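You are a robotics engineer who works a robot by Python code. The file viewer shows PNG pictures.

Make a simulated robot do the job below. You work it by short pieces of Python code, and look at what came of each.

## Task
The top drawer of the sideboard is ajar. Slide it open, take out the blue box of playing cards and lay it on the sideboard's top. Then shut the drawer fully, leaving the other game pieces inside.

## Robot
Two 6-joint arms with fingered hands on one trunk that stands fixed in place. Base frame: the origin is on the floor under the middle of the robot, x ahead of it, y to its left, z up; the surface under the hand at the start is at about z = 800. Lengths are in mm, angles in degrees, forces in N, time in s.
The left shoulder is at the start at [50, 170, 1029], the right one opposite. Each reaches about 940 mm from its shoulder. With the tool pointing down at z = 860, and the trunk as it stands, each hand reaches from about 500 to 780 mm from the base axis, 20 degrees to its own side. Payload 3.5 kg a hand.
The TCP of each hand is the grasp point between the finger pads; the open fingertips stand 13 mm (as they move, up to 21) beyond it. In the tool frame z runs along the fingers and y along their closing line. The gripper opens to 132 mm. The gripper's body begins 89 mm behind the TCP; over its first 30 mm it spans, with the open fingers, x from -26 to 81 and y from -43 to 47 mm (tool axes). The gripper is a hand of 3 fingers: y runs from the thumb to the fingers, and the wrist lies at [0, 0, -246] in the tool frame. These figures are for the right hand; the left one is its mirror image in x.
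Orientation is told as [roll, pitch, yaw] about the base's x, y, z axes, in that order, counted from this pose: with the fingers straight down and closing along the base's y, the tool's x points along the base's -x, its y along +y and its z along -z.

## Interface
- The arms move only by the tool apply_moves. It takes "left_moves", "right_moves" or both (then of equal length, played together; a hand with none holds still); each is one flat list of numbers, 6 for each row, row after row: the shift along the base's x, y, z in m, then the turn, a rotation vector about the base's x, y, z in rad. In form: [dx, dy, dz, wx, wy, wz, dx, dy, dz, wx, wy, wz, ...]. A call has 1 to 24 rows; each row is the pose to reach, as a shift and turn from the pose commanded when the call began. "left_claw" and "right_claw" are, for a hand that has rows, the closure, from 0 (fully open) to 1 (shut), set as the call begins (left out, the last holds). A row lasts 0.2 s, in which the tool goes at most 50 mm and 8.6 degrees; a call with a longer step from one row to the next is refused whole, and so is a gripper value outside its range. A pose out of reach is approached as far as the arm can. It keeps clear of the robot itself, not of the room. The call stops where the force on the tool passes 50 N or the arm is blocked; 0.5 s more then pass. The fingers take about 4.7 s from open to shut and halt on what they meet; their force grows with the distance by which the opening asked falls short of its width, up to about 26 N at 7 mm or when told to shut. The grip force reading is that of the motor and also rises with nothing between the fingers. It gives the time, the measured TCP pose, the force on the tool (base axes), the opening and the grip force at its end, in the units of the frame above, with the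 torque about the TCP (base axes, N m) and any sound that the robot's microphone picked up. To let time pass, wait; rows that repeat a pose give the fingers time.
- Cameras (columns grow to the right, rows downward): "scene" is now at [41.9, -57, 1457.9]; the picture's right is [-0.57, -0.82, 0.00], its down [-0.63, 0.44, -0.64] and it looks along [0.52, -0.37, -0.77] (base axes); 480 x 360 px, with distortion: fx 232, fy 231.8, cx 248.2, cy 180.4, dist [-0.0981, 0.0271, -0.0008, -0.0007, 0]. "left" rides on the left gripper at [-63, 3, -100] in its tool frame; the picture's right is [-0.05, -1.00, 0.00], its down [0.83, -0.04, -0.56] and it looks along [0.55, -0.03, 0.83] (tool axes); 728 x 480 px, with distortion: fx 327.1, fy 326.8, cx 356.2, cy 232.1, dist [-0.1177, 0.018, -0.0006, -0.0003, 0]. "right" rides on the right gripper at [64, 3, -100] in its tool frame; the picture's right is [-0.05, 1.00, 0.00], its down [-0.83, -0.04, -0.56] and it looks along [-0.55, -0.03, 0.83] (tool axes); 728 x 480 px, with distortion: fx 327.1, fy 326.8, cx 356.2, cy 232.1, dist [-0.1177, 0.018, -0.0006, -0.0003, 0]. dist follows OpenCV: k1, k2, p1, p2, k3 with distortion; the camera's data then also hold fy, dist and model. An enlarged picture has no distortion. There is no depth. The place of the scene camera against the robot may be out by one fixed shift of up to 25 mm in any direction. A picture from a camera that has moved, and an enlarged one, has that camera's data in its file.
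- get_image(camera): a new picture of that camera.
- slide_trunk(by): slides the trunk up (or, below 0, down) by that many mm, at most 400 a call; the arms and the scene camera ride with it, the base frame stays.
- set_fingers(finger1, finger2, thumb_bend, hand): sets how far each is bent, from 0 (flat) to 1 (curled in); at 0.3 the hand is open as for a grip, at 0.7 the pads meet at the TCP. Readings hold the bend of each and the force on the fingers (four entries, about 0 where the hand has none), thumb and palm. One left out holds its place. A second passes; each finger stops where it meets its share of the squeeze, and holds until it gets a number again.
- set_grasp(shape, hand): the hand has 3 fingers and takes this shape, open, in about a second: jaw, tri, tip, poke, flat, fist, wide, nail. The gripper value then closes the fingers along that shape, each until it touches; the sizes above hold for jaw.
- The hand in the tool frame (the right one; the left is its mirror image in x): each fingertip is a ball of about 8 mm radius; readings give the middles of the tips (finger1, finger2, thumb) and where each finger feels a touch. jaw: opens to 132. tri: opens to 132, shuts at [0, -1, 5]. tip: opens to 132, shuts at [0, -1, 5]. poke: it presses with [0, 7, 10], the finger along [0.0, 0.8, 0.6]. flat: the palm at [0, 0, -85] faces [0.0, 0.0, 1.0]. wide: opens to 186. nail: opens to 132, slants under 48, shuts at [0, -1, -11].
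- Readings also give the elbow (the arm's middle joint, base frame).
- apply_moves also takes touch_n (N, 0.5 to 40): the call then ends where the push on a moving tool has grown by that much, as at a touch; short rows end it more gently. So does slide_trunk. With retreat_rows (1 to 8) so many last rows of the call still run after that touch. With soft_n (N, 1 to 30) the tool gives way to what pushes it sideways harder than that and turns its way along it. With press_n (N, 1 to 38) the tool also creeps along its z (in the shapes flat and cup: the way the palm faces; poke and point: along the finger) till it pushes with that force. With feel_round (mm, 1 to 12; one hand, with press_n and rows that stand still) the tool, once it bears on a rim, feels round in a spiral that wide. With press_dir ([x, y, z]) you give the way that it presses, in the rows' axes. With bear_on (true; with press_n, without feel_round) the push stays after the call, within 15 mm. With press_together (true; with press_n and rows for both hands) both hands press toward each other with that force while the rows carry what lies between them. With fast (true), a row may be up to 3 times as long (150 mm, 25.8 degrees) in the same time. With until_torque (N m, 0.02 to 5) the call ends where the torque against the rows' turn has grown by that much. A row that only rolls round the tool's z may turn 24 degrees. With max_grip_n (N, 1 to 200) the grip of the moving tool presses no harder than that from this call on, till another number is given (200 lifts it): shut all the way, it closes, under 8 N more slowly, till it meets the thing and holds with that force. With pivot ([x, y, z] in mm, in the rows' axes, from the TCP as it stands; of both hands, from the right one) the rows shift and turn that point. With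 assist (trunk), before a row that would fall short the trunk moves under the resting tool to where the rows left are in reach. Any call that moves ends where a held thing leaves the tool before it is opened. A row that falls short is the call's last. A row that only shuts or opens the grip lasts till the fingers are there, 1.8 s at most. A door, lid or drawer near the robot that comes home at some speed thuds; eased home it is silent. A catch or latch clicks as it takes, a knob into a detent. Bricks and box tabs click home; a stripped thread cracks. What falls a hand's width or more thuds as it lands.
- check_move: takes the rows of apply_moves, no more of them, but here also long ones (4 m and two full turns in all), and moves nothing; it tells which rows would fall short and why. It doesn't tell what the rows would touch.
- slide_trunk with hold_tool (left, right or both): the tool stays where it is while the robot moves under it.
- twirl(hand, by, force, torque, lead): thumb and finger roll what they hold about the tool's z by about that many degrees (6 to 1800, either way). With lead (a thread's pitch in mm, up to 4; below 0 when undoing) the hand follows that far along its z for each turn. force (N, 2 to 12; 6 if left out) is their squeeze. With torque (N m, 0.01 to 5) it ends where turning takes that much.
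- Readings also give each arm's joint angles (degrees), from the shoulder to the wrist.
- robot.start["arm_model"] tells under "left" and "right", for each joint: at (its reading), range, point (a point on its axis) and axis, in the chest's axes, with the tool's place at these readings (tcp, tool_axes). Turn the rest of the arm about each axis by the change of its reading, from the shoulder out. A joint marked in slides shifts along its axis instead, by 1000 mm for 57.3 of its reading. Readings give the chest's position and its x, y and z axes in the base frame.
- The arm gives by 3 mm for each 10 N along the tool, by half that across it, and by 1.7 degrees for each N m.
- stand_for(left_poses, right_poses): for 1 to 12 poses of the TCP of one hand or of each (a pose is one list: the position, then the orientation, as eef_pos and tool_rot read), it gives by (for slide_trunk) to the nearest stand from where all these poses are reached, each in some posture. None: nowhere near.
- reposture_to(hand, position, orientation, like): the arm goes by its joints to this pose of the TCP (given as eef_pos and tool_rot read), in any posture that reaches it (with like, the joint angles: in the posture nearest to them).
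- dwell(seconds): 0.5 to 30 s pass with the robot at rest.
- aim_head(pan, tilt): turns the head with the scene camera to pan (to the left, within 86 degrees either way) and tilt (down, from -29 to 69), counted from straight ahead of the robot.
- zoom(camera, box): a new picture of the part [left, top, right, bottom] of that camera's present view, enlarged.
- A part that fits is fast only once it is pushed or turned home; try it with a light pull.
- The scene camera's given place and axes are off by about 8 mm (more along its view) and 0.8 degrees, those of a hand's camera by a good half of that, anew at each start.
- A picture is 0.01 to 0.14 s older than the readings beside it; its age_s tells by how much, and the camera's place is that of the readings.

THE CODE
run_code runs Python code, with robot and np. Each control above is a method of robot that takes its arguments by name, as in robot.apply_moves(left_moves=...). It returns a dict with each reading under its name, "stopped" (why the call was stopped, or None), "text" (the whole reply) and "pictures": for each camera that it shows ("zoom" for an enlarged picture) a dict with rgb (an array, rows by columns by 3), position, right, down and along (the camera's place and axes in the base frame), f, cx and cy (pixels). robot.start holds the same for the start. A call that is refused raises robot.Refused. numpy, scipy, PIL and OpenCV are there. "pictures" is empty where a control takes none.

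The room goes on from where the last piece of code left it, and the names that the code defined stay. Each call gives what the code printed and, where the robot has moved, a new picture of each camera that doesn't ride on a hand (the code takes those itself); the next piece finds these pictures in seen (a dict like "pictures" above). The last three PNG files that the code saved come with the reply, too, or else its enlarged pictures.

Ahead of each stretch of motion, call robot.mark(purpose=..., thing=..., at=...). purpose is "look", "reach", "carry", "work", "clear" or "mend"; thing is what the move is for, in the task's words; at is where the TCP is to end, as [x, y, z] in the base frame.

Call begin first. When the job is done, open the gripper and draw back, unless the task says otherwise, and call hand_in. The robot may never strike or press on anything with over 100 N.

Request:
begin()

```text
The code runs in /workdir/runs/start0.
time_s: 0.0
left_eef_pos: [645.0, 235.0, 1005.4]
left_tool_rot: [0.0, 0.0, 0.0]
left_contact_force: [0.9, 1.3, -0.3]
left_torque: [0.0, 0.01, 0.03]
left_grip_width: 132.0
left_grasp_force: 0.1
left_shape: jaw
left_bend: [0.3, 0.3, 0.3]
left_finger forces: [0.0, 0.0, 0.1, 0.0, 0.1, 0.0]
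left_fingertips: [[-12.4, 73.2, 4.8], [12.2, 73.7, 4.6], [0.2, -74.1, 3.9]]
left_joint angles: [6.2, 110.5, 0.0, 12.6, 0.0, -110.5, 83.8]
left_elbow: [552.9, 225.6, 1220.4]
right_eef_pos: [582.1, -329.7, 973.0]
right_tool_rot: [0.0, 0.0, 0.0]
right_contact_force: [0.8, -0.6, 0.8]
right_torque: [-0.03, 0.0, 0.01]
right_grip_width: 132.0
right_grasp_force: 0.0
right_shape: jaw
right_bend: [0.3, 0.3, 0.3]
right_finger forces: [0.1, 0.0, 0.0, 0.1, 0.0, 0.1]
right_fingertips: [[12.1, 74.3, 4.4], [-11.9, 73.2, 4.6], [-0.4, -74.7, 3.4]]
right_joint angles: [16.7, 109.0, 0.0, 9.6, 0.0, -109.0, -106.8]
right_elbow: [488.7, -303.1, 1188.9]
trunk travel left (down, up): [-514.0, 196.0]
chest position: [-0.6, -1.1, 1027.9]
chest axes: [[1.0, 0.0004, -0.0003], [-0.0004, 1.0, 0.0001], [0.0003, -0.0001, 1.0]]
head pan, tilt: [-34.9, 50.3]
at 0 s; pictures: scene
```

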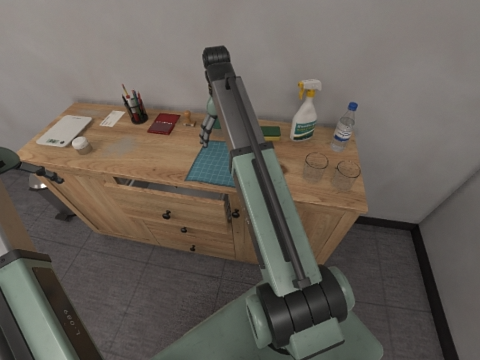

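```python
from PIL import Image
import json
print({k:v for k,v in robot.start.items() if k not in('pictures','text')})
def save(p,name,scale=1):
    im=Image.fromarray(p['rgb'])
    if scale!=1: im=im.resize((int(im.width*scale),int(im.height*scale)),Image.LANCZOS)
    im.save(name)
def info(p): return {k:v for k,v in p.items() if k!='rgb'}
s0=robot.start['pictures']['scene']
print(info(s0))
L0=robot.get_image(camera='left')['pictures']['left']
R0=robot.get_image(camera='right')['pictures']['right']
print(info(L0),info(R0))
save(s0,'s.png',3);save(L0,'l.png',1.5);save(R0,'r.png',1.5)
```

```text
{'stopped': None, 'time_s': 0.0, 'left_eef_pos': [645.0, 235.0, 1005.4], 'left_tool_rot': [0.0, 0.0, 0.0], 'left_contact_force': [0.9, 1.3, -0.3], 'left_torque': [0.0, 0.01, 0.03], 'left_grip_width': 132.0, 'left_grasp_force': 0.1, 'left_shape': 'jaw', 'left_bend': [0.3, 0.3, 0.3], 'left_finger forces': [0.0, 0.0, 0.1, 0.0, 0.1, 0.0], 'left_fingertips': [[-12.4, 73.2, 4.8], [12.2, 73.7, 4.6], [0.2, -74.1, 3.9]], 'left_joint angles': [6.2, 110.5, 0.0, 12.6, 0.0, -110.5, 83.8], 'left_elbow': [552.9, 225.6, 1220.4], 'right_eef_pos': [582.1, -329.7, 973.0], 'right_tool_rot': [0.0, 0.0, 0.0], 'right_contact_force': [0.8, -0.6, 0.8], 'right_torque': [-0.03, 0.0, 0.01], 'right_grip_width': 132.0, 'right_grasp_force': 0.0, 'right_shape': 'jaw', 'right_bend': [0.3, 0.3, 0.3], 'right_finger forces': [0.1, 0.0, 0.0, 0.1, 0.0, 0.1], 'right_fingertips': [[12.1, 74.3, 4.4], [-11.9, 73.2, 4.6], [-0.4, -74.7, 3.4]], 'right_joint angles': [16.7, 109.0, 0.0, 9.6, 0.0, -109.0, -106.8], 'right_elbow': [488.7, -303.1, 1188.9], 'trunk travel left (down, up)': [-514.0, 196.0], 'chest position': [-0.6, -1.1, 1027.9], 'chest axes': [[1.0, 0.0004, -0.0003], [-0.0004, 1.0, 0.0001], [0.0003, -0.0001, 1.0]],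 'head pan, tilt': [-34.9, 50.3], 'arm_model': {'left': {'at': [6.22, 110.49, 0.01, 12.56, -0.01, -110.48, 83.79], 'range': [[-107.0, 107.0], [38.0, 138.0], [0.0, 0.0], [0.0, 16.0], [-164.0, 164.0], [-115.0, 115.0], [-172.0, 172.0]], 'point': [[49.8, 170.1, -129.3], [49.7, 170.1, 0.7], [329.1, 200.6, 105.8], [551.9, 224.9, 189.6], [551.9, 224.9, 189.6], [645.0, 235.0, 224.7], [645.0, 235.0, 159.7]], 'axis': [[-0.0003, 0.0001, 1.0], [0.1084, -0.9941, 0.0001], [0.0, 0.0, 0.0], [0.9311, 0.1016, 0.3503], [-0.9311, -0.1016, -0.3503], [0.1084, -0.9941, 0.0], [-0.0005, 0.0, 1.0]], 'slides': [False, False, False, True, False, False, False], 'tcp': [645.1, 235.1, -21.7], 'tool_axes': [[-1.0, -0.0003, -0.0005], [-0.0003, 1.0, 0.0], [0.0005, 0.0, -1.0]]}, 'right': {'at': [16.74, 109.0, 0.0, 9.61, 0.0, -109.0, -106.76], 'range': [[-107.0, 107.0], [38.0, 138.0], [0.0, 0.0], [0.0, 16.0], [-164.0, 164.0], [-115.0, 115.0], [-172.0, 172.0]], 'point': [[49.8, -169.9, -129.3], [49.7, -169.9, 0.7], [321.3, -251.6, 98.5], [491.3, -302.7, 159.7], [491.3, -302.7, 159.7], [581.8, -329.9, 192.2], [581.8, -329.9, 127.2]], 'axis': [[0.0003, -0.0001, -1.0], [-0.2881, -0.9576, 0.0], [0.0, 0.0, 0.0], [0.9053, -0.2723, 0.3259], [0.9053, -0.2723, 0.3259], [-0.2881, -0.9576, 0.0001], [0.0003, -0.0002, -1.0]], 'slides': [False, False, False, True, False, False, False], 'tcp': [581.9, -330.0, -54.1], 'tool_axes': [[-1.0, -0.0004, -0.0003], [-0.0004, 1.0, -0.0002], [0.0003, -0.0002, -1.0]]}}}
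{'position': array([  41.9,  -57. , 1457.9]), 'right': array([-5.719e-01, -8.203e-01,  1.000e-04]), 'down': array([-0.6315,  0.4402, -0.6383]), 'along': array([ 0.5236, -0.3651, -0.7698]), 'f': 232.0, 'cx': 248.2, 'cy': 180.4, 'fy': 231.8, 'dist': array([-0.0981,  0.0271, -0.0008, -0.0007,  0.    ]), 'model': 'radial', 'age_s': 0.018}
{'position': array([ 707.9,  238.6, 1106.6]), 'right': array([ 5.080e-02, -9.987e-01, -7.000e-04]), 'down': array([-0.8309, -0.0427,  0.5548]), 'along': array([-0.5541, -0.0275, -0.832 ]), 'f': 327.1, 'cx': 356.2, 'cy': 232.1, 'fy': 326.8, 'dist': array([-0.1177,  0.018 , -0.0006, -0.0003,  0.    ]), 'model': 'radial', 'age_s': 0.042} {'position': array([ 518.3, -326.5, 1072.6]), 'right': array([ 5.100e-02,  9.987e-01, -3.000e-04]), 'down': array([ 0.8308, -0.0423,  0.5551]), 'along': array([ 0.5544, -0.0285, -0.8318]), 'f': 327.1, 'cx': 356.2, 'cy': 232.1, 'fy': 326.8, 'dist': array([-0.1177,  0.018 , -0.0006, -0.0003,  0.    ]), 'model': 'radial', 'age_s': 0.039}
at 0 s; pictures: s.png, l.png, r.png
```

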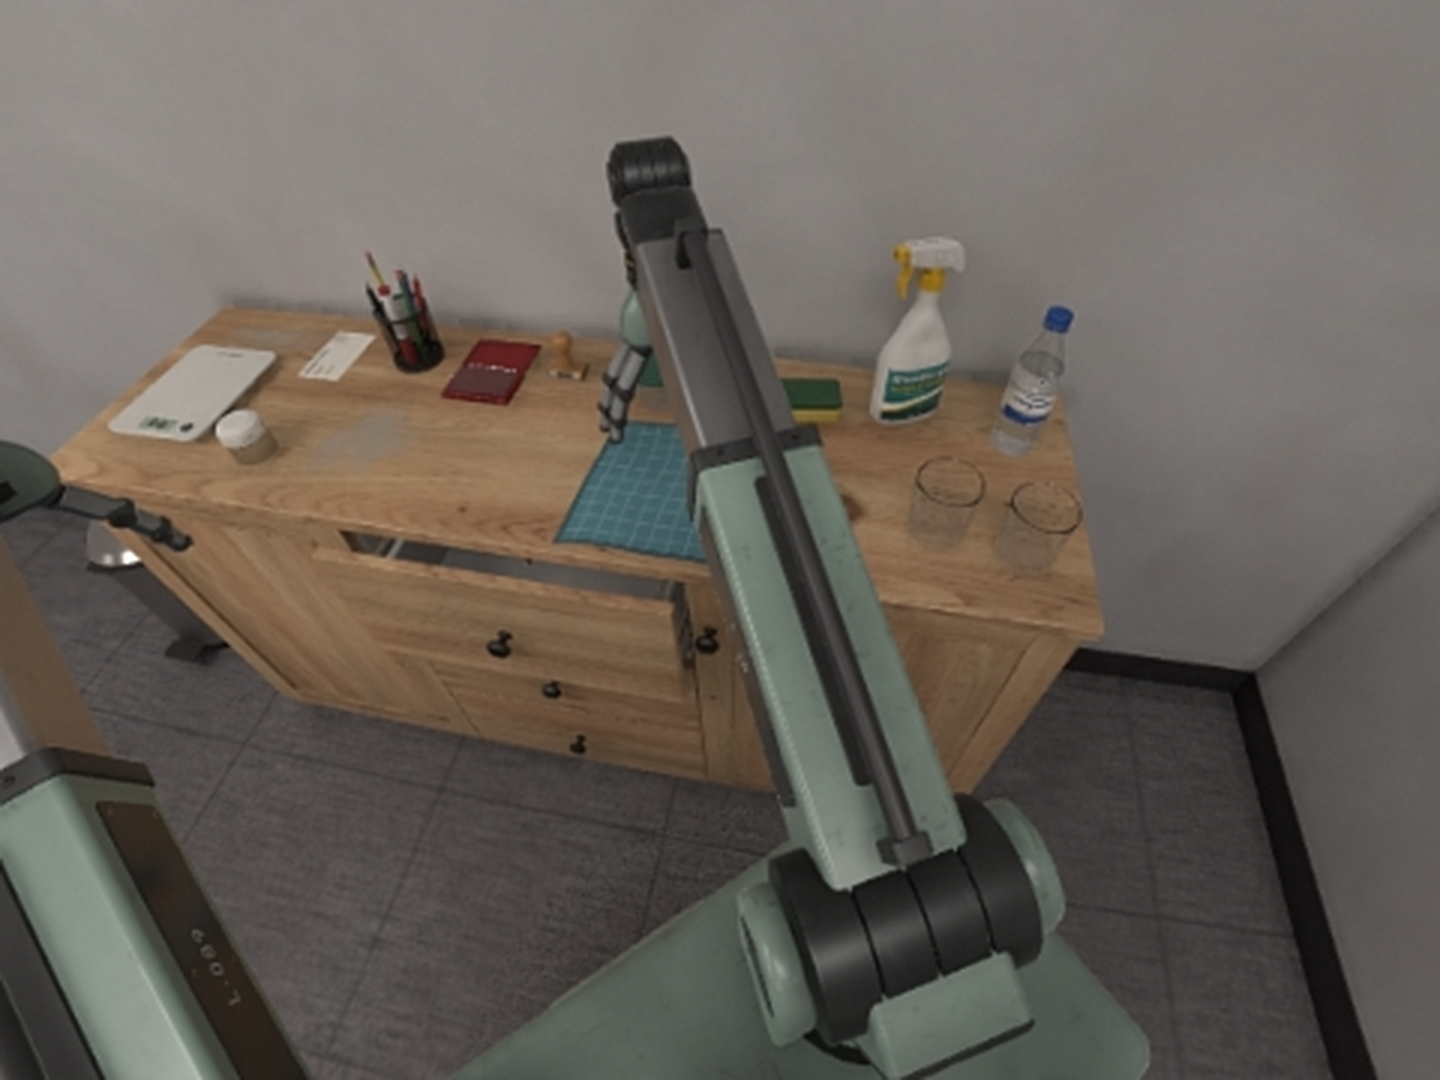

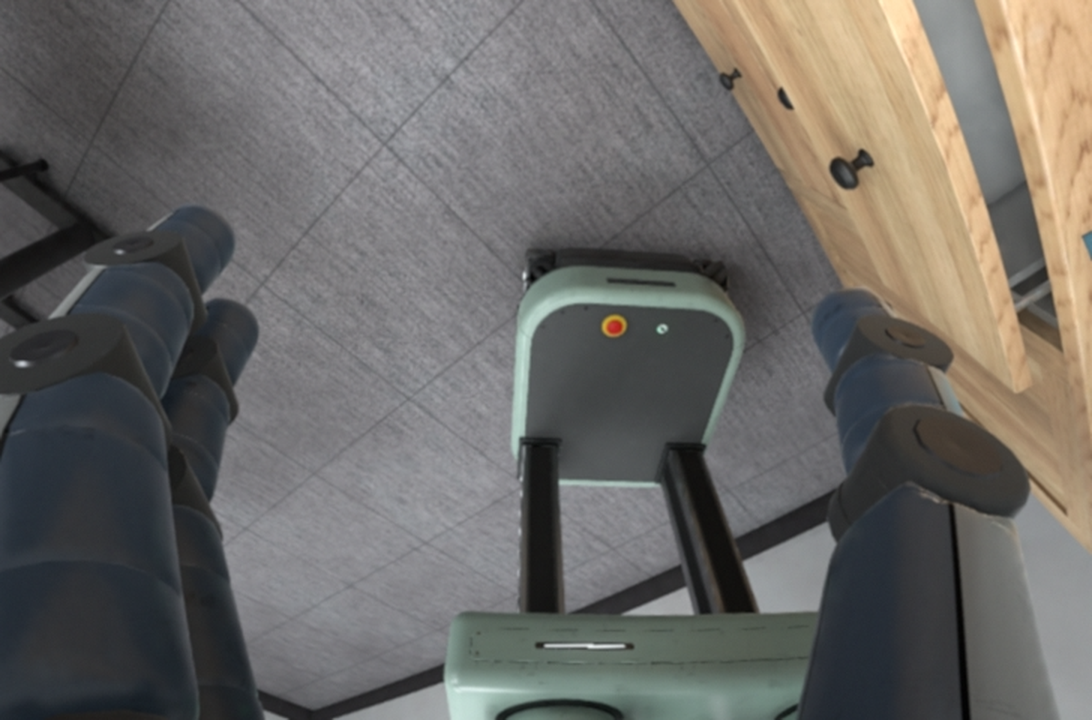

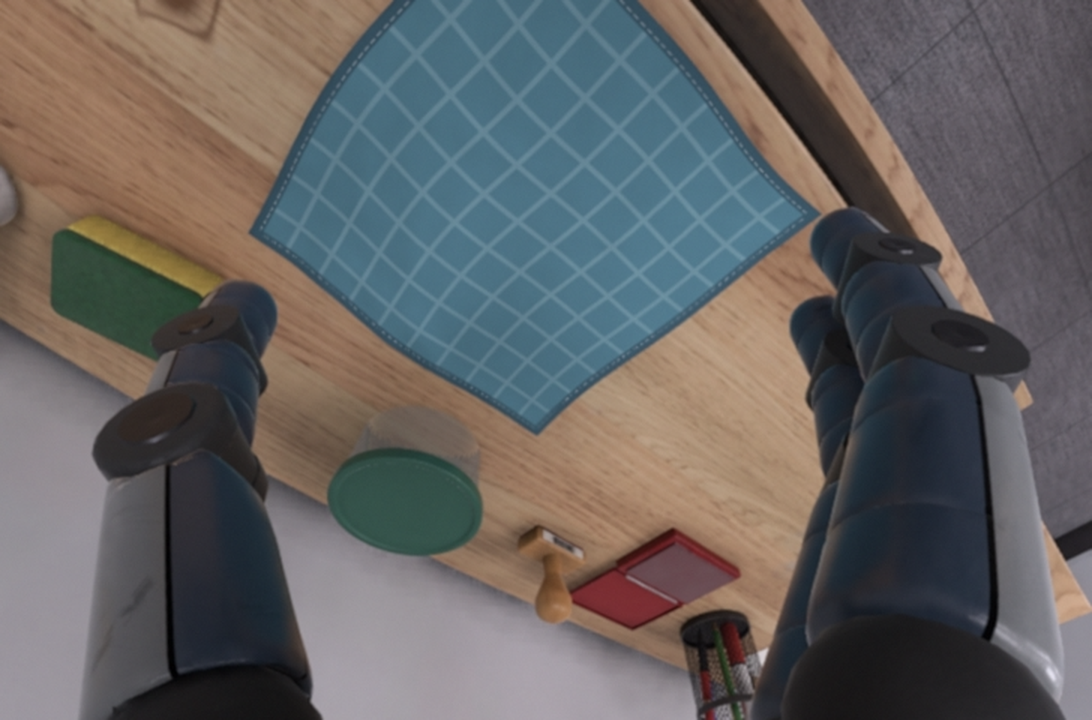

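```python
import cv2
def ray(p,u,v):
    f=p['f'];fy=p.get('fy',f)
    K=np.array([[f,0,p['cx']],[0,fy,p['cy']],[0,0,1.]])
    d=np.array(p.get('dist',np.zeros(5)),float)
    x,y=cv2.undistortPointsIter(np.array([[[u,v]]],float),K,d,None,None,(cv2.TERM_CRITERIA_COUNT|cv2.TERM_CRITERIA_EPS,100,1e-9))[0,0]
    r=np.array(p['along'])+x*np.array(p['right'])+y*np.array(p['down'])
    return np.array(p['position'],float),r/np.linalg.norm(r)
def onz(p,u,v,z):
    o,r=ray(p,u,v); return o+r*(z-o[2])/r[2]
def tri(*rs):
    A=np.zeros((3,3));b=np.zeros(3)
    for o,r in rs:
        M=np.eye(3)-np.outer(r,r);A+=M;b+=M@o
    X=np.linalg.solve(A,b)
    return X,[np.linalg.norm(np.cross(X-o,r)) for o,r in rs]
def proj(p,X):
    X=np.atleast_2d(X)-np.array(p['position'])
    c=np.stack([X@p['right'],X@p['down'],X@p['along']],1)
    f=p['f'];fy=p.get('fy',f)
    K=np.array([[f,0,p['cx']],[0,fy,p['cy']],[0,0,1.]])
    d=np.array(p.get('dist',np.zeros(5)),float)
    return cv2.projectPoints(c,np.zeros(3),np.zeros(3),K,d)[0][:,0]
np.set_printoptions(precision=1,suppress=True)
zs=robot.zoom(camera='scene',box=[90,150,260,270])['pictures']['zoom']
zl=robot.zoom(camera='left',box=[440,0,728,290])['pictures']['zoom']
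print(info(zs),zs['rgb'].shape);print(info(zl),zl['rgb'].shape)
save(zs,'zs.png');save(zl,'zl.png')
for u,v in [(1102,634),(50,461),(222,309),(1063,395)]:
    print(onz(s0,u/3-.33,v/3-.33,800))
print(tri(ray(s0,499/3,648/3),ray(L0,843/1.5,173/1.5)))
```

```text
{'position': array([  41.9,  -57. , 1457.9]), 'right': array([-0.6, -0.8,  0. ]), 'down': array([-0.6,  0.4, -0.6]), 'along': array([ 0.5, -0.4, -0.8]), 'f': 621.5, 'cx': 447.7, 'cy': 94.3, 'age_s': 0.018} (358, 480, 3)
{'position': array([ 707.9,  238.6, 1106.6]), 'right': array([ 0.1, -1. , -0. ]), 'down': array([-0.8, -0. ,  0.6]), 'along': array([-0.6, -0. , -0.8]), 'f': 442.2, 'cx': 89.5, 'cy': 385.2, 'age_s': 0.042} (479, 728, 3)
[ 146.7 -623.4  800. ]
[1206.5  388.   800. ]
[1499.9  103.8  800. ]
[ 451.4 -936.6  800. ]
(array([621.2, -58.2, 655.9]), [np.float64(2.0938445697823513), np.float64(2.0938445697821946)])
at 0 s; pictures: zs.png, zl.png
```

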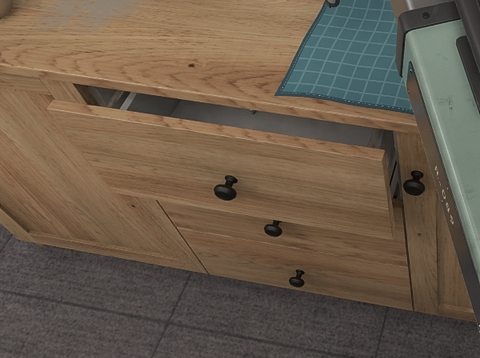

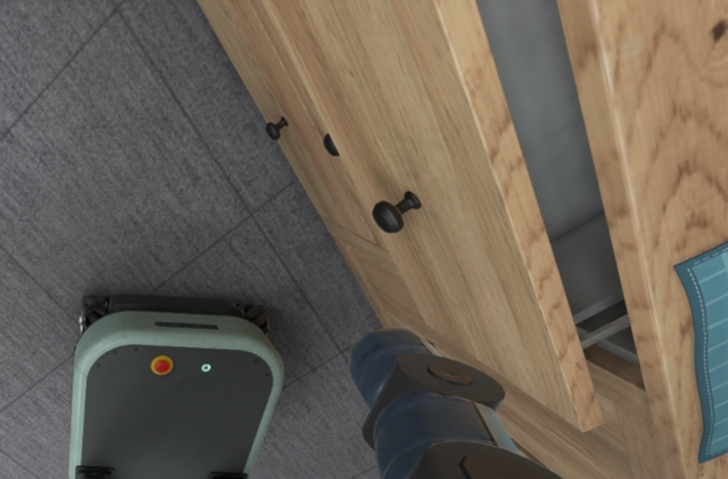

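```python
np.set_printoptions(precision=3,suppress=True)
z1=robot.zoom(camera='scene',box=[140,195,200,240])['pictures']['zoom']
z2=robot.zoom(camera='left',box=[520,80,620,146])['pictures']['zoom']
save(z1,'z1.png',2);save(z2,'z2.png');save(zs,'zs.png',3)
print(info(z1),info(z2))
```

```text
{'position': array([  41.9,  -57. , 1457.9]), 'right': array([-0.572, -0.82 ,  0.   ]), 'down': array([-0.631,  0.44 , -0.638]), 'along': array([ 0.524, -0.365, -0.77 ]), 'f': 1777.7, 'cx': 850.9, 'cy': -112.3, 'age_s': 0.018} {'position': array([ 707.9,  238.6, 1106.6]), 'right': array([ 0.051, -0.999, -0.001]), 'down': array([-0.831, -0.043,  0.555]), 'along': array([-0.554, -0.028, -0.832]), 'f': 1905.1, 'cx': -992.9, 'cy': 995.7, 'age_s': 0.042}
at 0 s; pictures: z1.png, z2.png, zs.png
```

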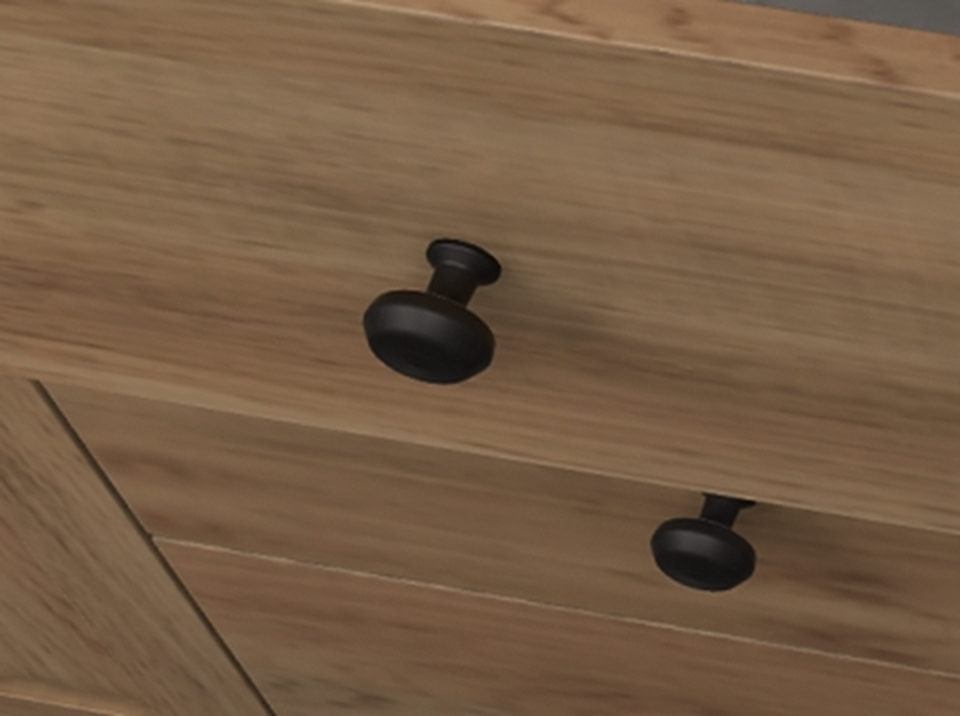

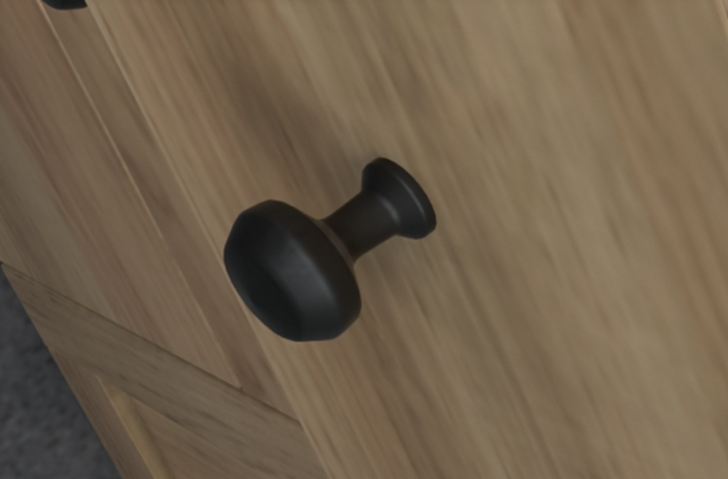

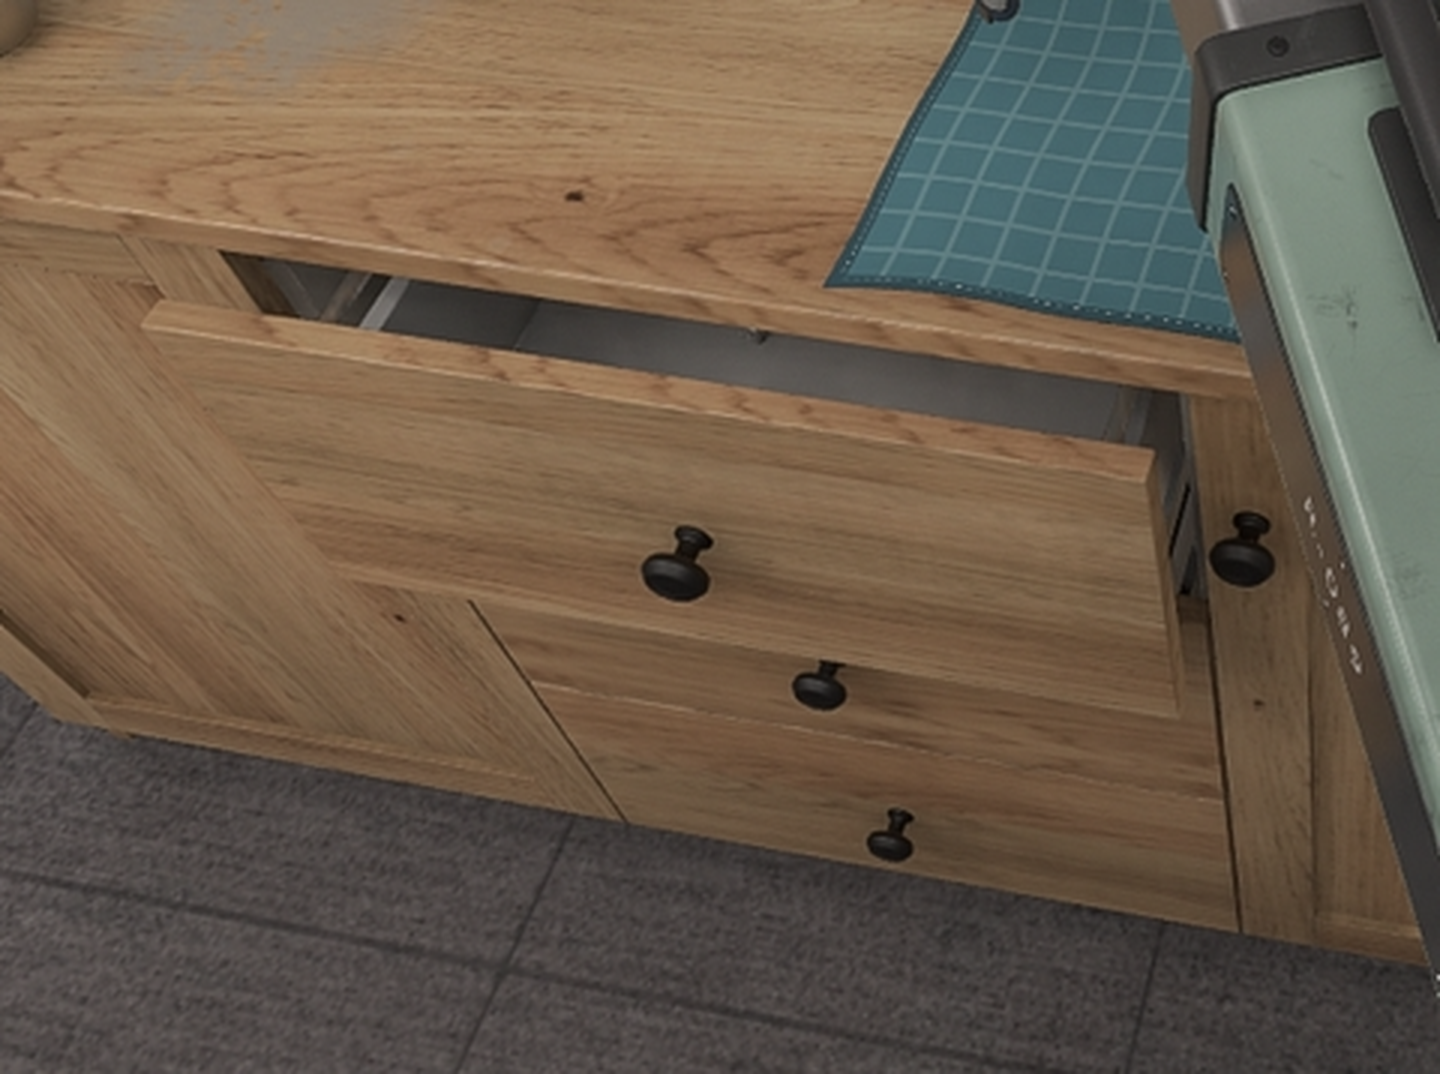

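```python
np.set_printoptions(precision=1,suppress=True)
def S(u,k): return (u+.5)/k-.5
def rs(p,u,v,k=1): return ray(p,S(u,k),S(v,k))
kh,e1=tri(rs(z1,429,337,2),rs(z2,292,271));print('knob head',kh,e1)
kb,e1=tri(rs(z1,464,262,2),rs(z2,401,197));print('knob base',kb,e1, kh-kb)
d=np.dot(kh-z1['position'],z1['along']);print('dia',133/2*d/z1['f'])
print('cloth corner',tri(rs(zs,826,287,3),rs(zl,674,266),rs(R0,819,215,1.5)))
print(tri(rs(zl,674,266),rs(R0,819,215,1.5)),tri(rs(zs,826,287,3),rs(R0,819,215,1.5)),tri(rs(zs,826,287,3),rs(zl,674,266)))
print('knot',tri(rs(zs,574,196,3),rs(zl,719,31)))
c1,e1=tri(rs(zs,1148,479,3),rs(zl,583,432));print('front right top corner outer',c1,e1)
c1i,e1=tri(rs(zs,1153,450,3),rs(zl,604,423));print(c1i,e1)
c2=onz(zs,S(143,3),S(327,3),c1[2]);print('left',c2,np.linalg.norm(c2-c1),np.degrees(np.arctan2(*(c2-c1)[[1,0]])))
print(tri(rs(zs,143,327,3),rs(R0,1032,402,1.5)))
a=onz(zl,437,0,c1[2]);b=onz(zl,583,432,c1[2]);print(a,b,np.degrees(np.arctan2(*(a-b)[[1,0]])))
a=onz(zl,591,0,800);b=onz(zl,690,479,800);print(a,b,np.degrees(np.arctan2(*(a-b)[[1,0]])))
b=onz(R0,S(689,1.5),0,800);a=onz(R0,S(846,1.5),S(207,1.5),800);print(a,b,np.degrees(np.arctan2(*(a-b)[[1,0]])))
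# base outline
for u,v in [(527,252),(728,262)]: print(onz(L0,S(u,1.5),S(v,1.5),100))
```

```text
knob head [620.3 -58.  656. ] [np.float64(0.9034806271434402), np.float64(0.9034806271435759)]
knob base [636.8 -74.7 656.3] [np.float64(0.34936930449923354), np.float64(0.3493693044993042)] [-16.5  16.7  -0.3]
dia 34.435747872843436
cloth corner (array([ 619.5, -170.1,  804.8]), [np.float64(2.4709338843044835), np.float64(7.757269650978513), np.float64(8.226609844535703)])
(array([ 620.1, -167.8,  804.8]), [np.float64(7.811812695474667), np.float64(7.811812695474745)]) (array([ 609.7, -171.2,  814.4]), [np.float64(0.8880459259271823), np.float64(0.8880459259272804)]) (array([ 625.2, -174.7,  800.6]), [np.float64(2.0380248703652706), np.float64(2.0380248703652155)])
knot (array([ 750.5, -100.5,  797.3]), [np.float64(2.8159273855728264), np.float64(2.8159273855727345)])
front right top corner outer [ 461.1 -245.4  780.1] [np.float64(0.26272992992200994), np.float64(0.26272992992190464)]
[ 473.1 -255.4  780.9] [np.float64(0.5157731324054518), np.float64(0.5157731324054786)]
left [799.8  92.9 780.1] 478.7305633885999 44.95519248137967
(array([784.3,  89.9, 792.4]), [np.float64(1.2312797297569722), np.float64(1.2312797297568006)])
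[759.9  46.3 780.1] [ 461.  -245.   780.1] 44.260602755207984
[760.9 -23.  800. ] [ 424.4 -358.4  800. ] 44.911443143905736
[ 609.3 -147.4  800. ] [ 504.3 -252.1  800. ] 44.93661566573489
[290.1 234.7 100. ]
[ 293.4 -217.7  100. ]
at 0 s; pictures: none, as the robot has not moved
```

```python
from scipy.spatial.transform import Rotation as Rot, Slerp
from PIL import ImageDraw
RR=np.diag([-1.,1,-1])
def Rm(rpy): return Rot.from_euler('xyz',rpy,degrees=True).as_matrix()@RR
def rpy(R): return Rot.from_matrix(R@RR).as_euler('xyz',degrees=True)
ang=np.radians(44.8)
e=np.array([np.cos(ang),np.sin(ang),0]);n=np.array([-np.sin(ang),np.cos(ang),0]);up=np.array([0,0,1.])
def enz(p): return np.array([p@e,p@n,p[2]])
def W(a,b,c): return a*e+b*n+c*up
last=dict(robot.start)
def pose(h,r=None):
    r=r or last
    return np.array(r[h+'_eef_pos'],float),Rm(r[h+'_tool_rot'])
def rows(p0,R0_,P,Rs):
    out=[]
    for p,R in zip(P,Rs):
        out+=list((p-p0)/1000)+list(Rot.from_matrix(R@R0_.T).as_rotvec())
    return [float(x) for x in out]
def ease(N,a=0.25):
    t=(np.arange(N)+.5)/N
    v=np.minimum(1,np.minimum(t,1-t)/a);return np.cumsum(v)/v.sum()
def line(p0,R0_,p1,R1,N,a=0.25):
    s=ease(N,a);rv=Rot.from_matrix(R1@R0_.T).as_rotvec()
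    return [p0+(p1-p0)*k for k in s],[Rot.from_rotvec(rv*k).as_matrix()@R0_ for k in s]
def show(r,h):
    global last
    last=dict(last,**r)
    print('t',r.get('time_s'),'stopped',r['stopped'])
    for k,v in r.items():
        if k.startswith(h) or 'sound' in k or k=='chest position': print(' ',k,v)
    print('  enz',enz(np.array(r[h+'_eef_pos'])))
def tips(h,r=None):
    r=r or last
    p,R=pose(h,r);return [p+R@np.array(t) for t in r[h+'_fingertips']]
def overlay(p,name,balls=(),lines=(),k=2):
    im=Image.fromarray(p['rgb']).resize((p['rgb'].shape[1]*k,p['rgb'].shape[0]*k),Image.LANCZOS);d=ImageDraw.Draw(im)
    for c,rad in balls:
        v=c-p['position'];v/=np.linalg.norm(v);a=np.cross(v,[0.1,0.2,1]);a/=np.linalg.norm(a);b=np.cross(v,a)
        q=proj(p,[c+rad*(a*np.cos(t)+b*np.sin(t)) for t in np.linspace(0,2*np.pi,40)])
        d.line([tuple((x+.5)*k-.5) for x in q],fill=(255,0,0))
    for l in lines:
        pts=np.concatenate([np.linspace(l[i],l[i+1],10) for i in range(len(l)-1)])
        d.line([tuple((x+.5)*k-.5) for x in proj(p,pts)],fill=(0,255,0))
    im.save(name)
overlay(L0,'l.png',[(t,8) for t in tips('left')]);overlay(R0,'r.png',[(t,8) for t in tips('right')])
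Rk=Rm([-90,0,29]);print(Rk.round(2).tolist())
pL,RL=pose('left')
pre=kh-75*Rk[:,2]
P=[pre,kh]+[kh+n*t for t in (100,200,250,300,340)]
print(robot.check_move(left_moves=rows(pL,RL,P,[Rk]*len(P)))['text'])
P,Rs=line(pL,RL,pre,Rk,16)
print(robot.check_move(left_moves=rows(pL,RL,P,Rs))['text'])
```

```text
[[-0.87, -0.0, 0.48], [-0.48, 0.0, -0.87], [0.0, -1.0, -0.0]]
left hand would fall short: row 1, 2, 3, 4, 5, 6, 7 (row 1: the arm would meet the robot's body; short by 19.0 mm and 4.0 degrees; no clear posture reaches the last pose from here; with assist the robot looks for a place from which the rows are in reach)
left fingertips at the last pose, as now bent (base frame): [[394.0, 185.0, 583.0], [373.0, 173.0, 583.0], [383.0, 180.0, 732.0]]
left hand would fall short: row 15, 16 (row 15: the arm would meet the robot's body; short by 13.0 mm and 3.0 degrees; the last pose is in reach with the trunk moved by -50.0 mm; with assist the robot looks for a place from which the rows are in reach)
left fingertips at the last pose, as now bent (base frame): [[597.0, 9.0, 583.0], [576.0, -3.0, 583.0], [586.0, 4.0, 732.0]]
at 0 s; pictures: scene, l.png, r.png
```

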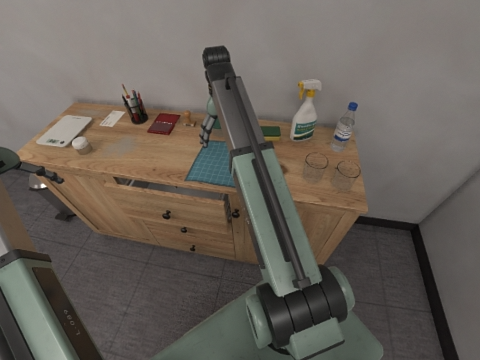

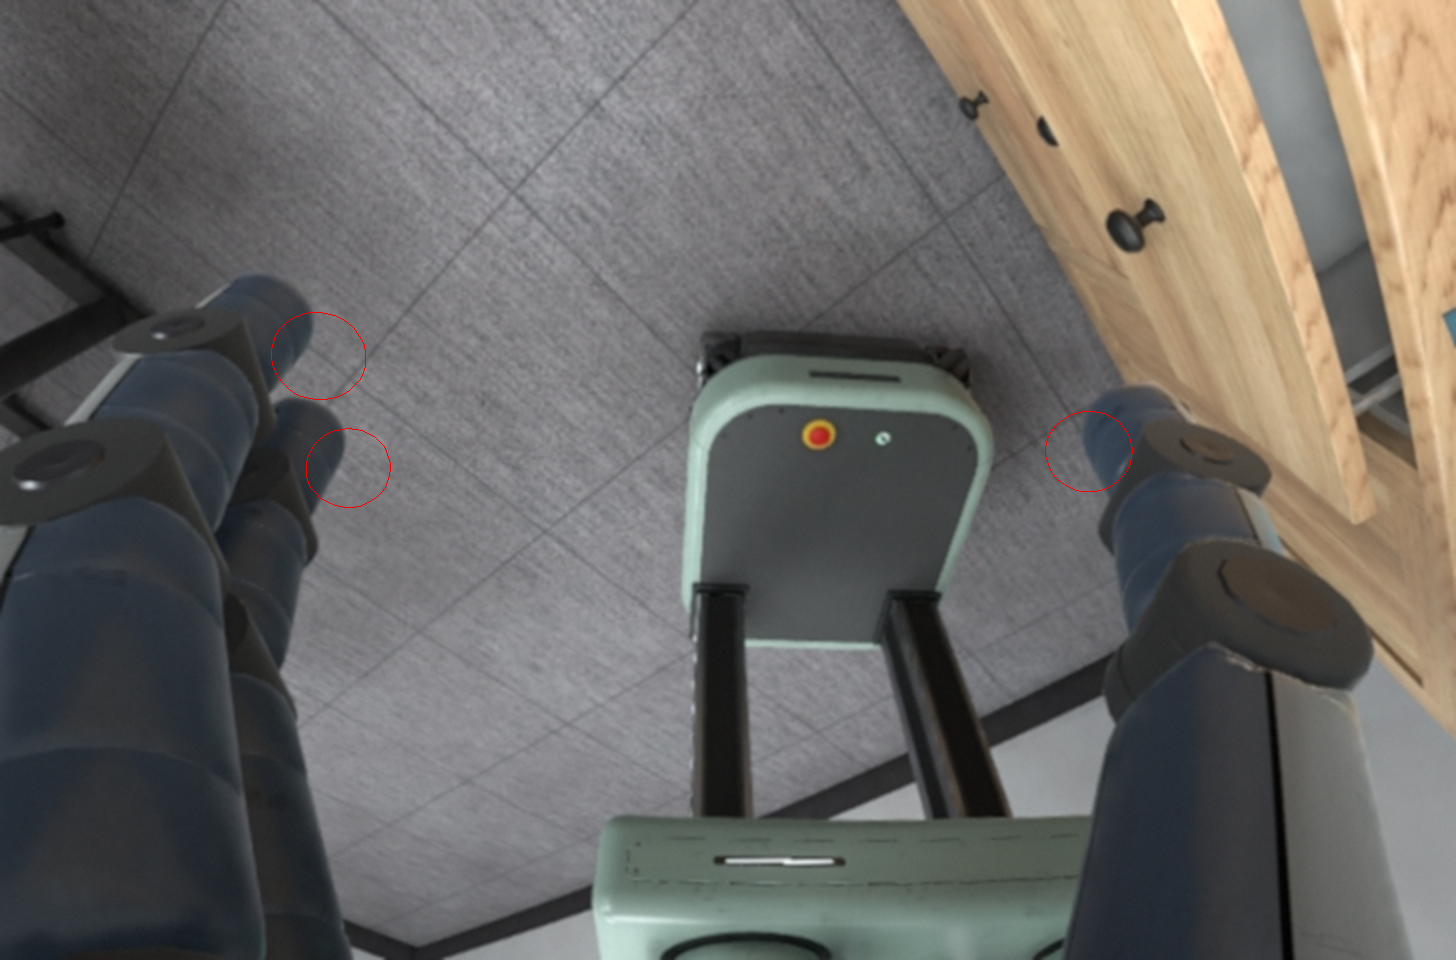

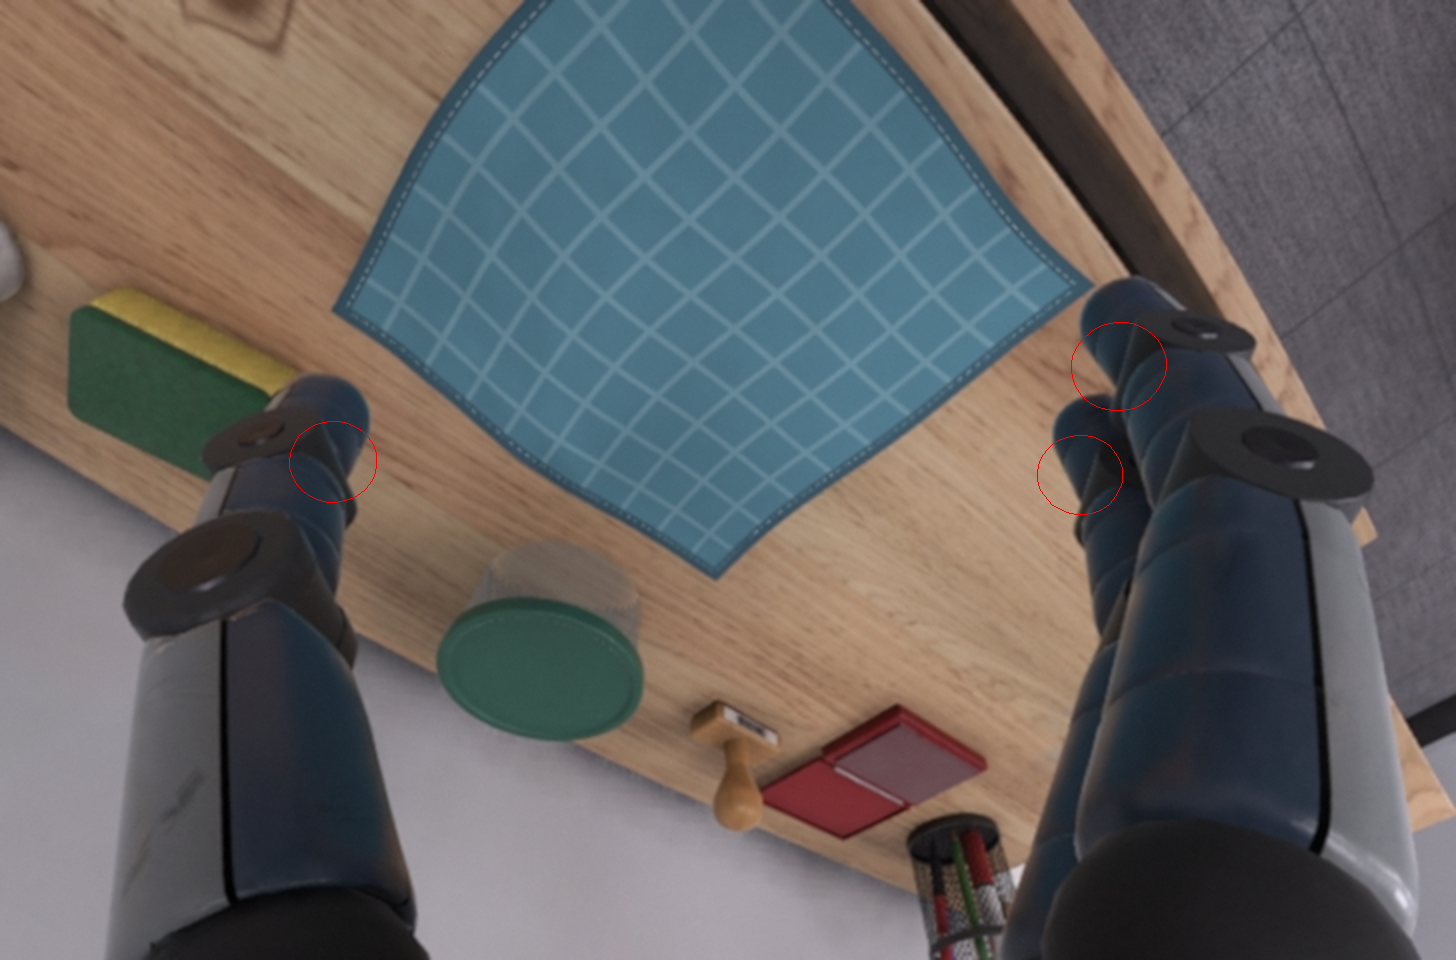

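```python
from scipy.optimize import least_squares
def calib(p,h,px):
    T=np.array(tips(h));P0,R=pose(h)
    def f(d):
        q=dict(p);q['position']=p['position']+R@d
        return (proj(q,T)-(np.array(px)+.5)/2+.5).ravel()
    s=least_squares(f,np.zeros(3));return s.x,s.fun
dL,res=calib(L0,'left',[(260,322),(300,439),(1130,427)]);print(dL,res)
dR,res=calib(R0,'right',[(1130,322),(1096,435),(324,416)]);print(dR,res)
import re
for yaw in (45,35,29,20):
  for tilt in (0,15,30):
    R=Rm([-90+tilt,0,yaw])
    out=[]
    for T in (200,250,300):
        r=robot.stand_for(left_poses=[list(map(float,kh+n*t))+[-90.+tilt,0.,float(yaw)] for t in np.linspace(-65,T,8)])
        out.append(r.get('by',r['text']))
    print(yaw,tilt,out)
print(r)
```

```text
[11.7 -1.7 10.2] [ 0.7 -2.7 -0.4  3.3 -0.5 -0.3]
[-8.9 -0.9 -1.1] [ 1.2 -1.6 -1.6 -0.3  0.3  1.9]
45 0 [None, None, None]
45 15 [None, None, None]
45 30 [None, None, None]
35 0 [None, None, None]
35 15 [None, None, None]
35 30 [None, None, None]
29 0 [None, None, None]
29 15 [None, None, None]
29 30 [0.0, None, None]
20 0 [None, None, None]
20 15 [-100.0, None, None]
20 30 [0.0, -500.0, None]
{'stopped': None, 'text': 'by: None', 'by': None, 'pictures': {}}
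at 0 s; pictures: scene
```

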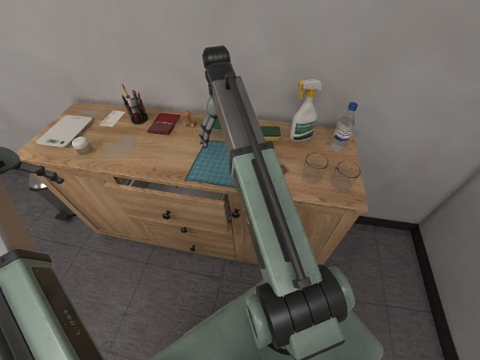

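```python
def Rknob(alpha,beta):
    a,b=np.radians([alpha,beta])
    z=-(np.cos(a)*n+np.sin(a)*(np.cos(b)*e+np.sin(b)*up))
    y=np.sin(b)*e-np.cos(b)*up
    return np.stack([np.cross(y,z),y,z],1)
def geom(h,p,R,dz=0):
    sh=np.array([49.7,170 if h=='left' else -170,1028.6+dz]);v=p-247*R[:,2]-sh;d=np.linalg.norm(v)
    return np.array([d,np.degrees(np.arcsin(v[2]/d)),np.degrees(np.arctan2(v[1],v[0])),np.degrees(np.arccos(v@R[:,2]/d))])
for al,be in [(35,30),(40,35),(45,35),(45,40),(45,45),(50,40),(55,40),(55,45)]:
    R=Rknob(al,be)
    ts=[0,50,100,150,200,250,300]
    P=[kh-75*R[:,2]]+[kh+n*t for t in ts]
    print(al,be,rpy(R),robot.check_move(left_moves=rows(pL,RL,P,[R]*len(P)))['text'].split('\n')[0])
    print('   ',[geom('left',p,R)[:2].round(0).tolist() for p in P], robot.stand_for(left_poses=[list(map(float,p))+list(map(float,rpy(R))) for p in P])['by'])
```

```text
35 30 [-71.7 -24.2   5.8] left hand would fall short: row 6, 7, 8 (row 6: the arm would meet the robot's body; short by 18.0 mm and 0.0 degrees; the last pose is in reach with the trunk moved by -100.0 mm; with assist the robot looks for a place from which the rows are in reach)
    [[576.0, -29.0], [597.0, -30.0], [568.0, -32.0], [542.0, -34.0], [520.0, -35.0], [502.0, -37.0], [488.0, -38.0], [479.0, -39.0]] -100.0
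40 35 [-65.8 -26.1  -0.9] left hand would fall short: row 7, 8 (row 7: the arm would meet the robot's body; short by 19.0 mm and 0.0 degrees; the last pose is in reach with the trunk moved by -50.0 mm; with assist the robot looks for a place from which the rows are in reach)
    [[580.0, -26.0], [600.0, -28.0], [570.0, -30.0], [543.0, -31.0], [519.0, -33.0], [500.0, -34.0], [485.0, -36.0], [474.0, -36.0]] -100.0
45 35 [-63.7 -23.9  -5.9] left hand would fall short: row 8 (row 8: the arm would meet the robot's body; short by 29.0 mm and 0.0 degrees; the last pose is in reach with the trunk moved by -50.0 mm; with assist the robot looks for a place from which the rows are in reach)
    [[598.0, -24.0], [613.0, -26.0], [582.0, -28.0], [555.0, -29.0], [531.0, -31.0], [510.0, -32.0], [494.0, -34.0], [482.0, -34.0]] -100.0
45 40 [-59.3 -27.   -7.7] left hand would fall short: row 8 (row 8: the arm would meet the robot's body; short by 21.0 mm and 0.0 degrees; the last pose is in reach with the trunk moved by -50.0 mm; with assist the robot looks for a place from which the rows are in reach)
    [[583.0, -23.0], [602.0, -26.0], [571.0, -27.0], [543.0, -29.0], [518.0, -30.0], [496.0, -32.0], [480.0, -33.0], [468.0, -34.0]] None
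45 45 [-54.7 -30.   -9.9] left hand would fall short: row 8 (row 8: the arm would meet the robot's body; short by 10.0 mm and 0.0 degrees; the last pose is in reach with the trunk moved by -50.0 mm; with assist the robot looks for a place from which the rows are in reach)
    [[567.0, -22.0], [591.0, -25.0], [559.0, -26.0], [530.0, -28.0], [504.0, -30.0], [483.0, -31.0], [465.0, -32.0], [453.0, -33.0]] None
50 40 [-57.3 -24.4 -12.5] every row is in reach
    [[601.0, -21.0], [615.0, -24.0], [584.0, -25.0], [555.0, -27.0], [529.0, -28.0], [506.0, -30.0], [488.0, -31.0], [475.0, -32.0]] -100.0
55 40 [-55.5 -21.6 -17. ] every row is in reach
    [[620.0, -19.0], [630.0, -23.0], [597.0, -24.0], [567.0, -25.0], [541.0, -27.0], [517.0, -28.0], [498.0, -29.0], [483.0, -30.0]] -100.0
55 45 [-50.7 -23.9 -18.9] every row is in reach
    [[603.0, -18.0], [617.0, -22.0], [584.0, -23.0], [554.0, -24.0], [526.0, -26.0], [502.0, -27.0], [482.0, -28.0], [466.0, -29.0]] -100.0
at 0 s; pictures: scene
```

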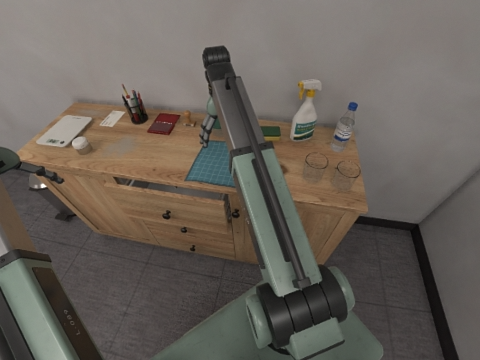

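```python
Rk=Rknob(45,42)
pre=kh-60*Rk[:,2]
P,Rs=line(pL,RL,pre,Rk,14)
mv=rows(pL,RL,P,Rs)
print(robot.check_move(left_moves=mv)['text'])
robot.mark(purpose='reach',thing='knob of the top drawer',at=[float(x) for x in kh])
r=robot.apply_moves(left_moves=mv,left_claw=0.5);show(r,'left');print(r['pictures'].keys())
L1=robot.get_image(camera='left')['pictures']['left'];r1=dict(last)
overlay(L1,'l.png',[(t,8) for t in tips('left')]+[(kh,17)])
z3=robot.zoom(camera='scene',box=[110,170,210,245])['pictures']['zoom']
overlay(z3,'z.png',[(t,8) for t in tips('left')]+[(kh,17)])
```

```text
every row is in reach
left fingertips at the last pose, as now bent (base frame): [[659.0, 23.0, 634.0], [638.0, 26.0, 623.0], [578.0, -45.0, 740.0]]
t 4.0 stopped None
  left_eef_pos [612.0, -4.7, 684.7]
  left_tool_rot [-57.3, -28.2, -8.7]
  left_contact_force [0.0, -0.1, 0.4]
  left_torque [0.0, -0.02, 0.0]
  left_grip_width 65.6
  left_grasp_force 0.1
  left_shape jaw
  left_bend [0.5, 0.5, 0.5]
  left_finger forces [0.0, 0.0, 0.0, 0.0, 0.1, 0.0]
  left_fingertips [[-12.3, 41.0, 5.1], [11.5, 41.4, 5.0], [-0.1, -42.1, 4.0]]
  left_joint angles [4.2, 67.0, 0.0, 9.1, 64.8, -76.0, 38.5]
  left_elbow [489.4, 200.5, 841.9]
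  left joints allow a turn about the tool's z of [210.0, -130.0]
  chest position [-0.7, -1.2, 1027.9]
  enz [ 430.9 -434.6  684.7]
dict_keys([])
at 4 s; pictures: scene, l.png, z.png
```

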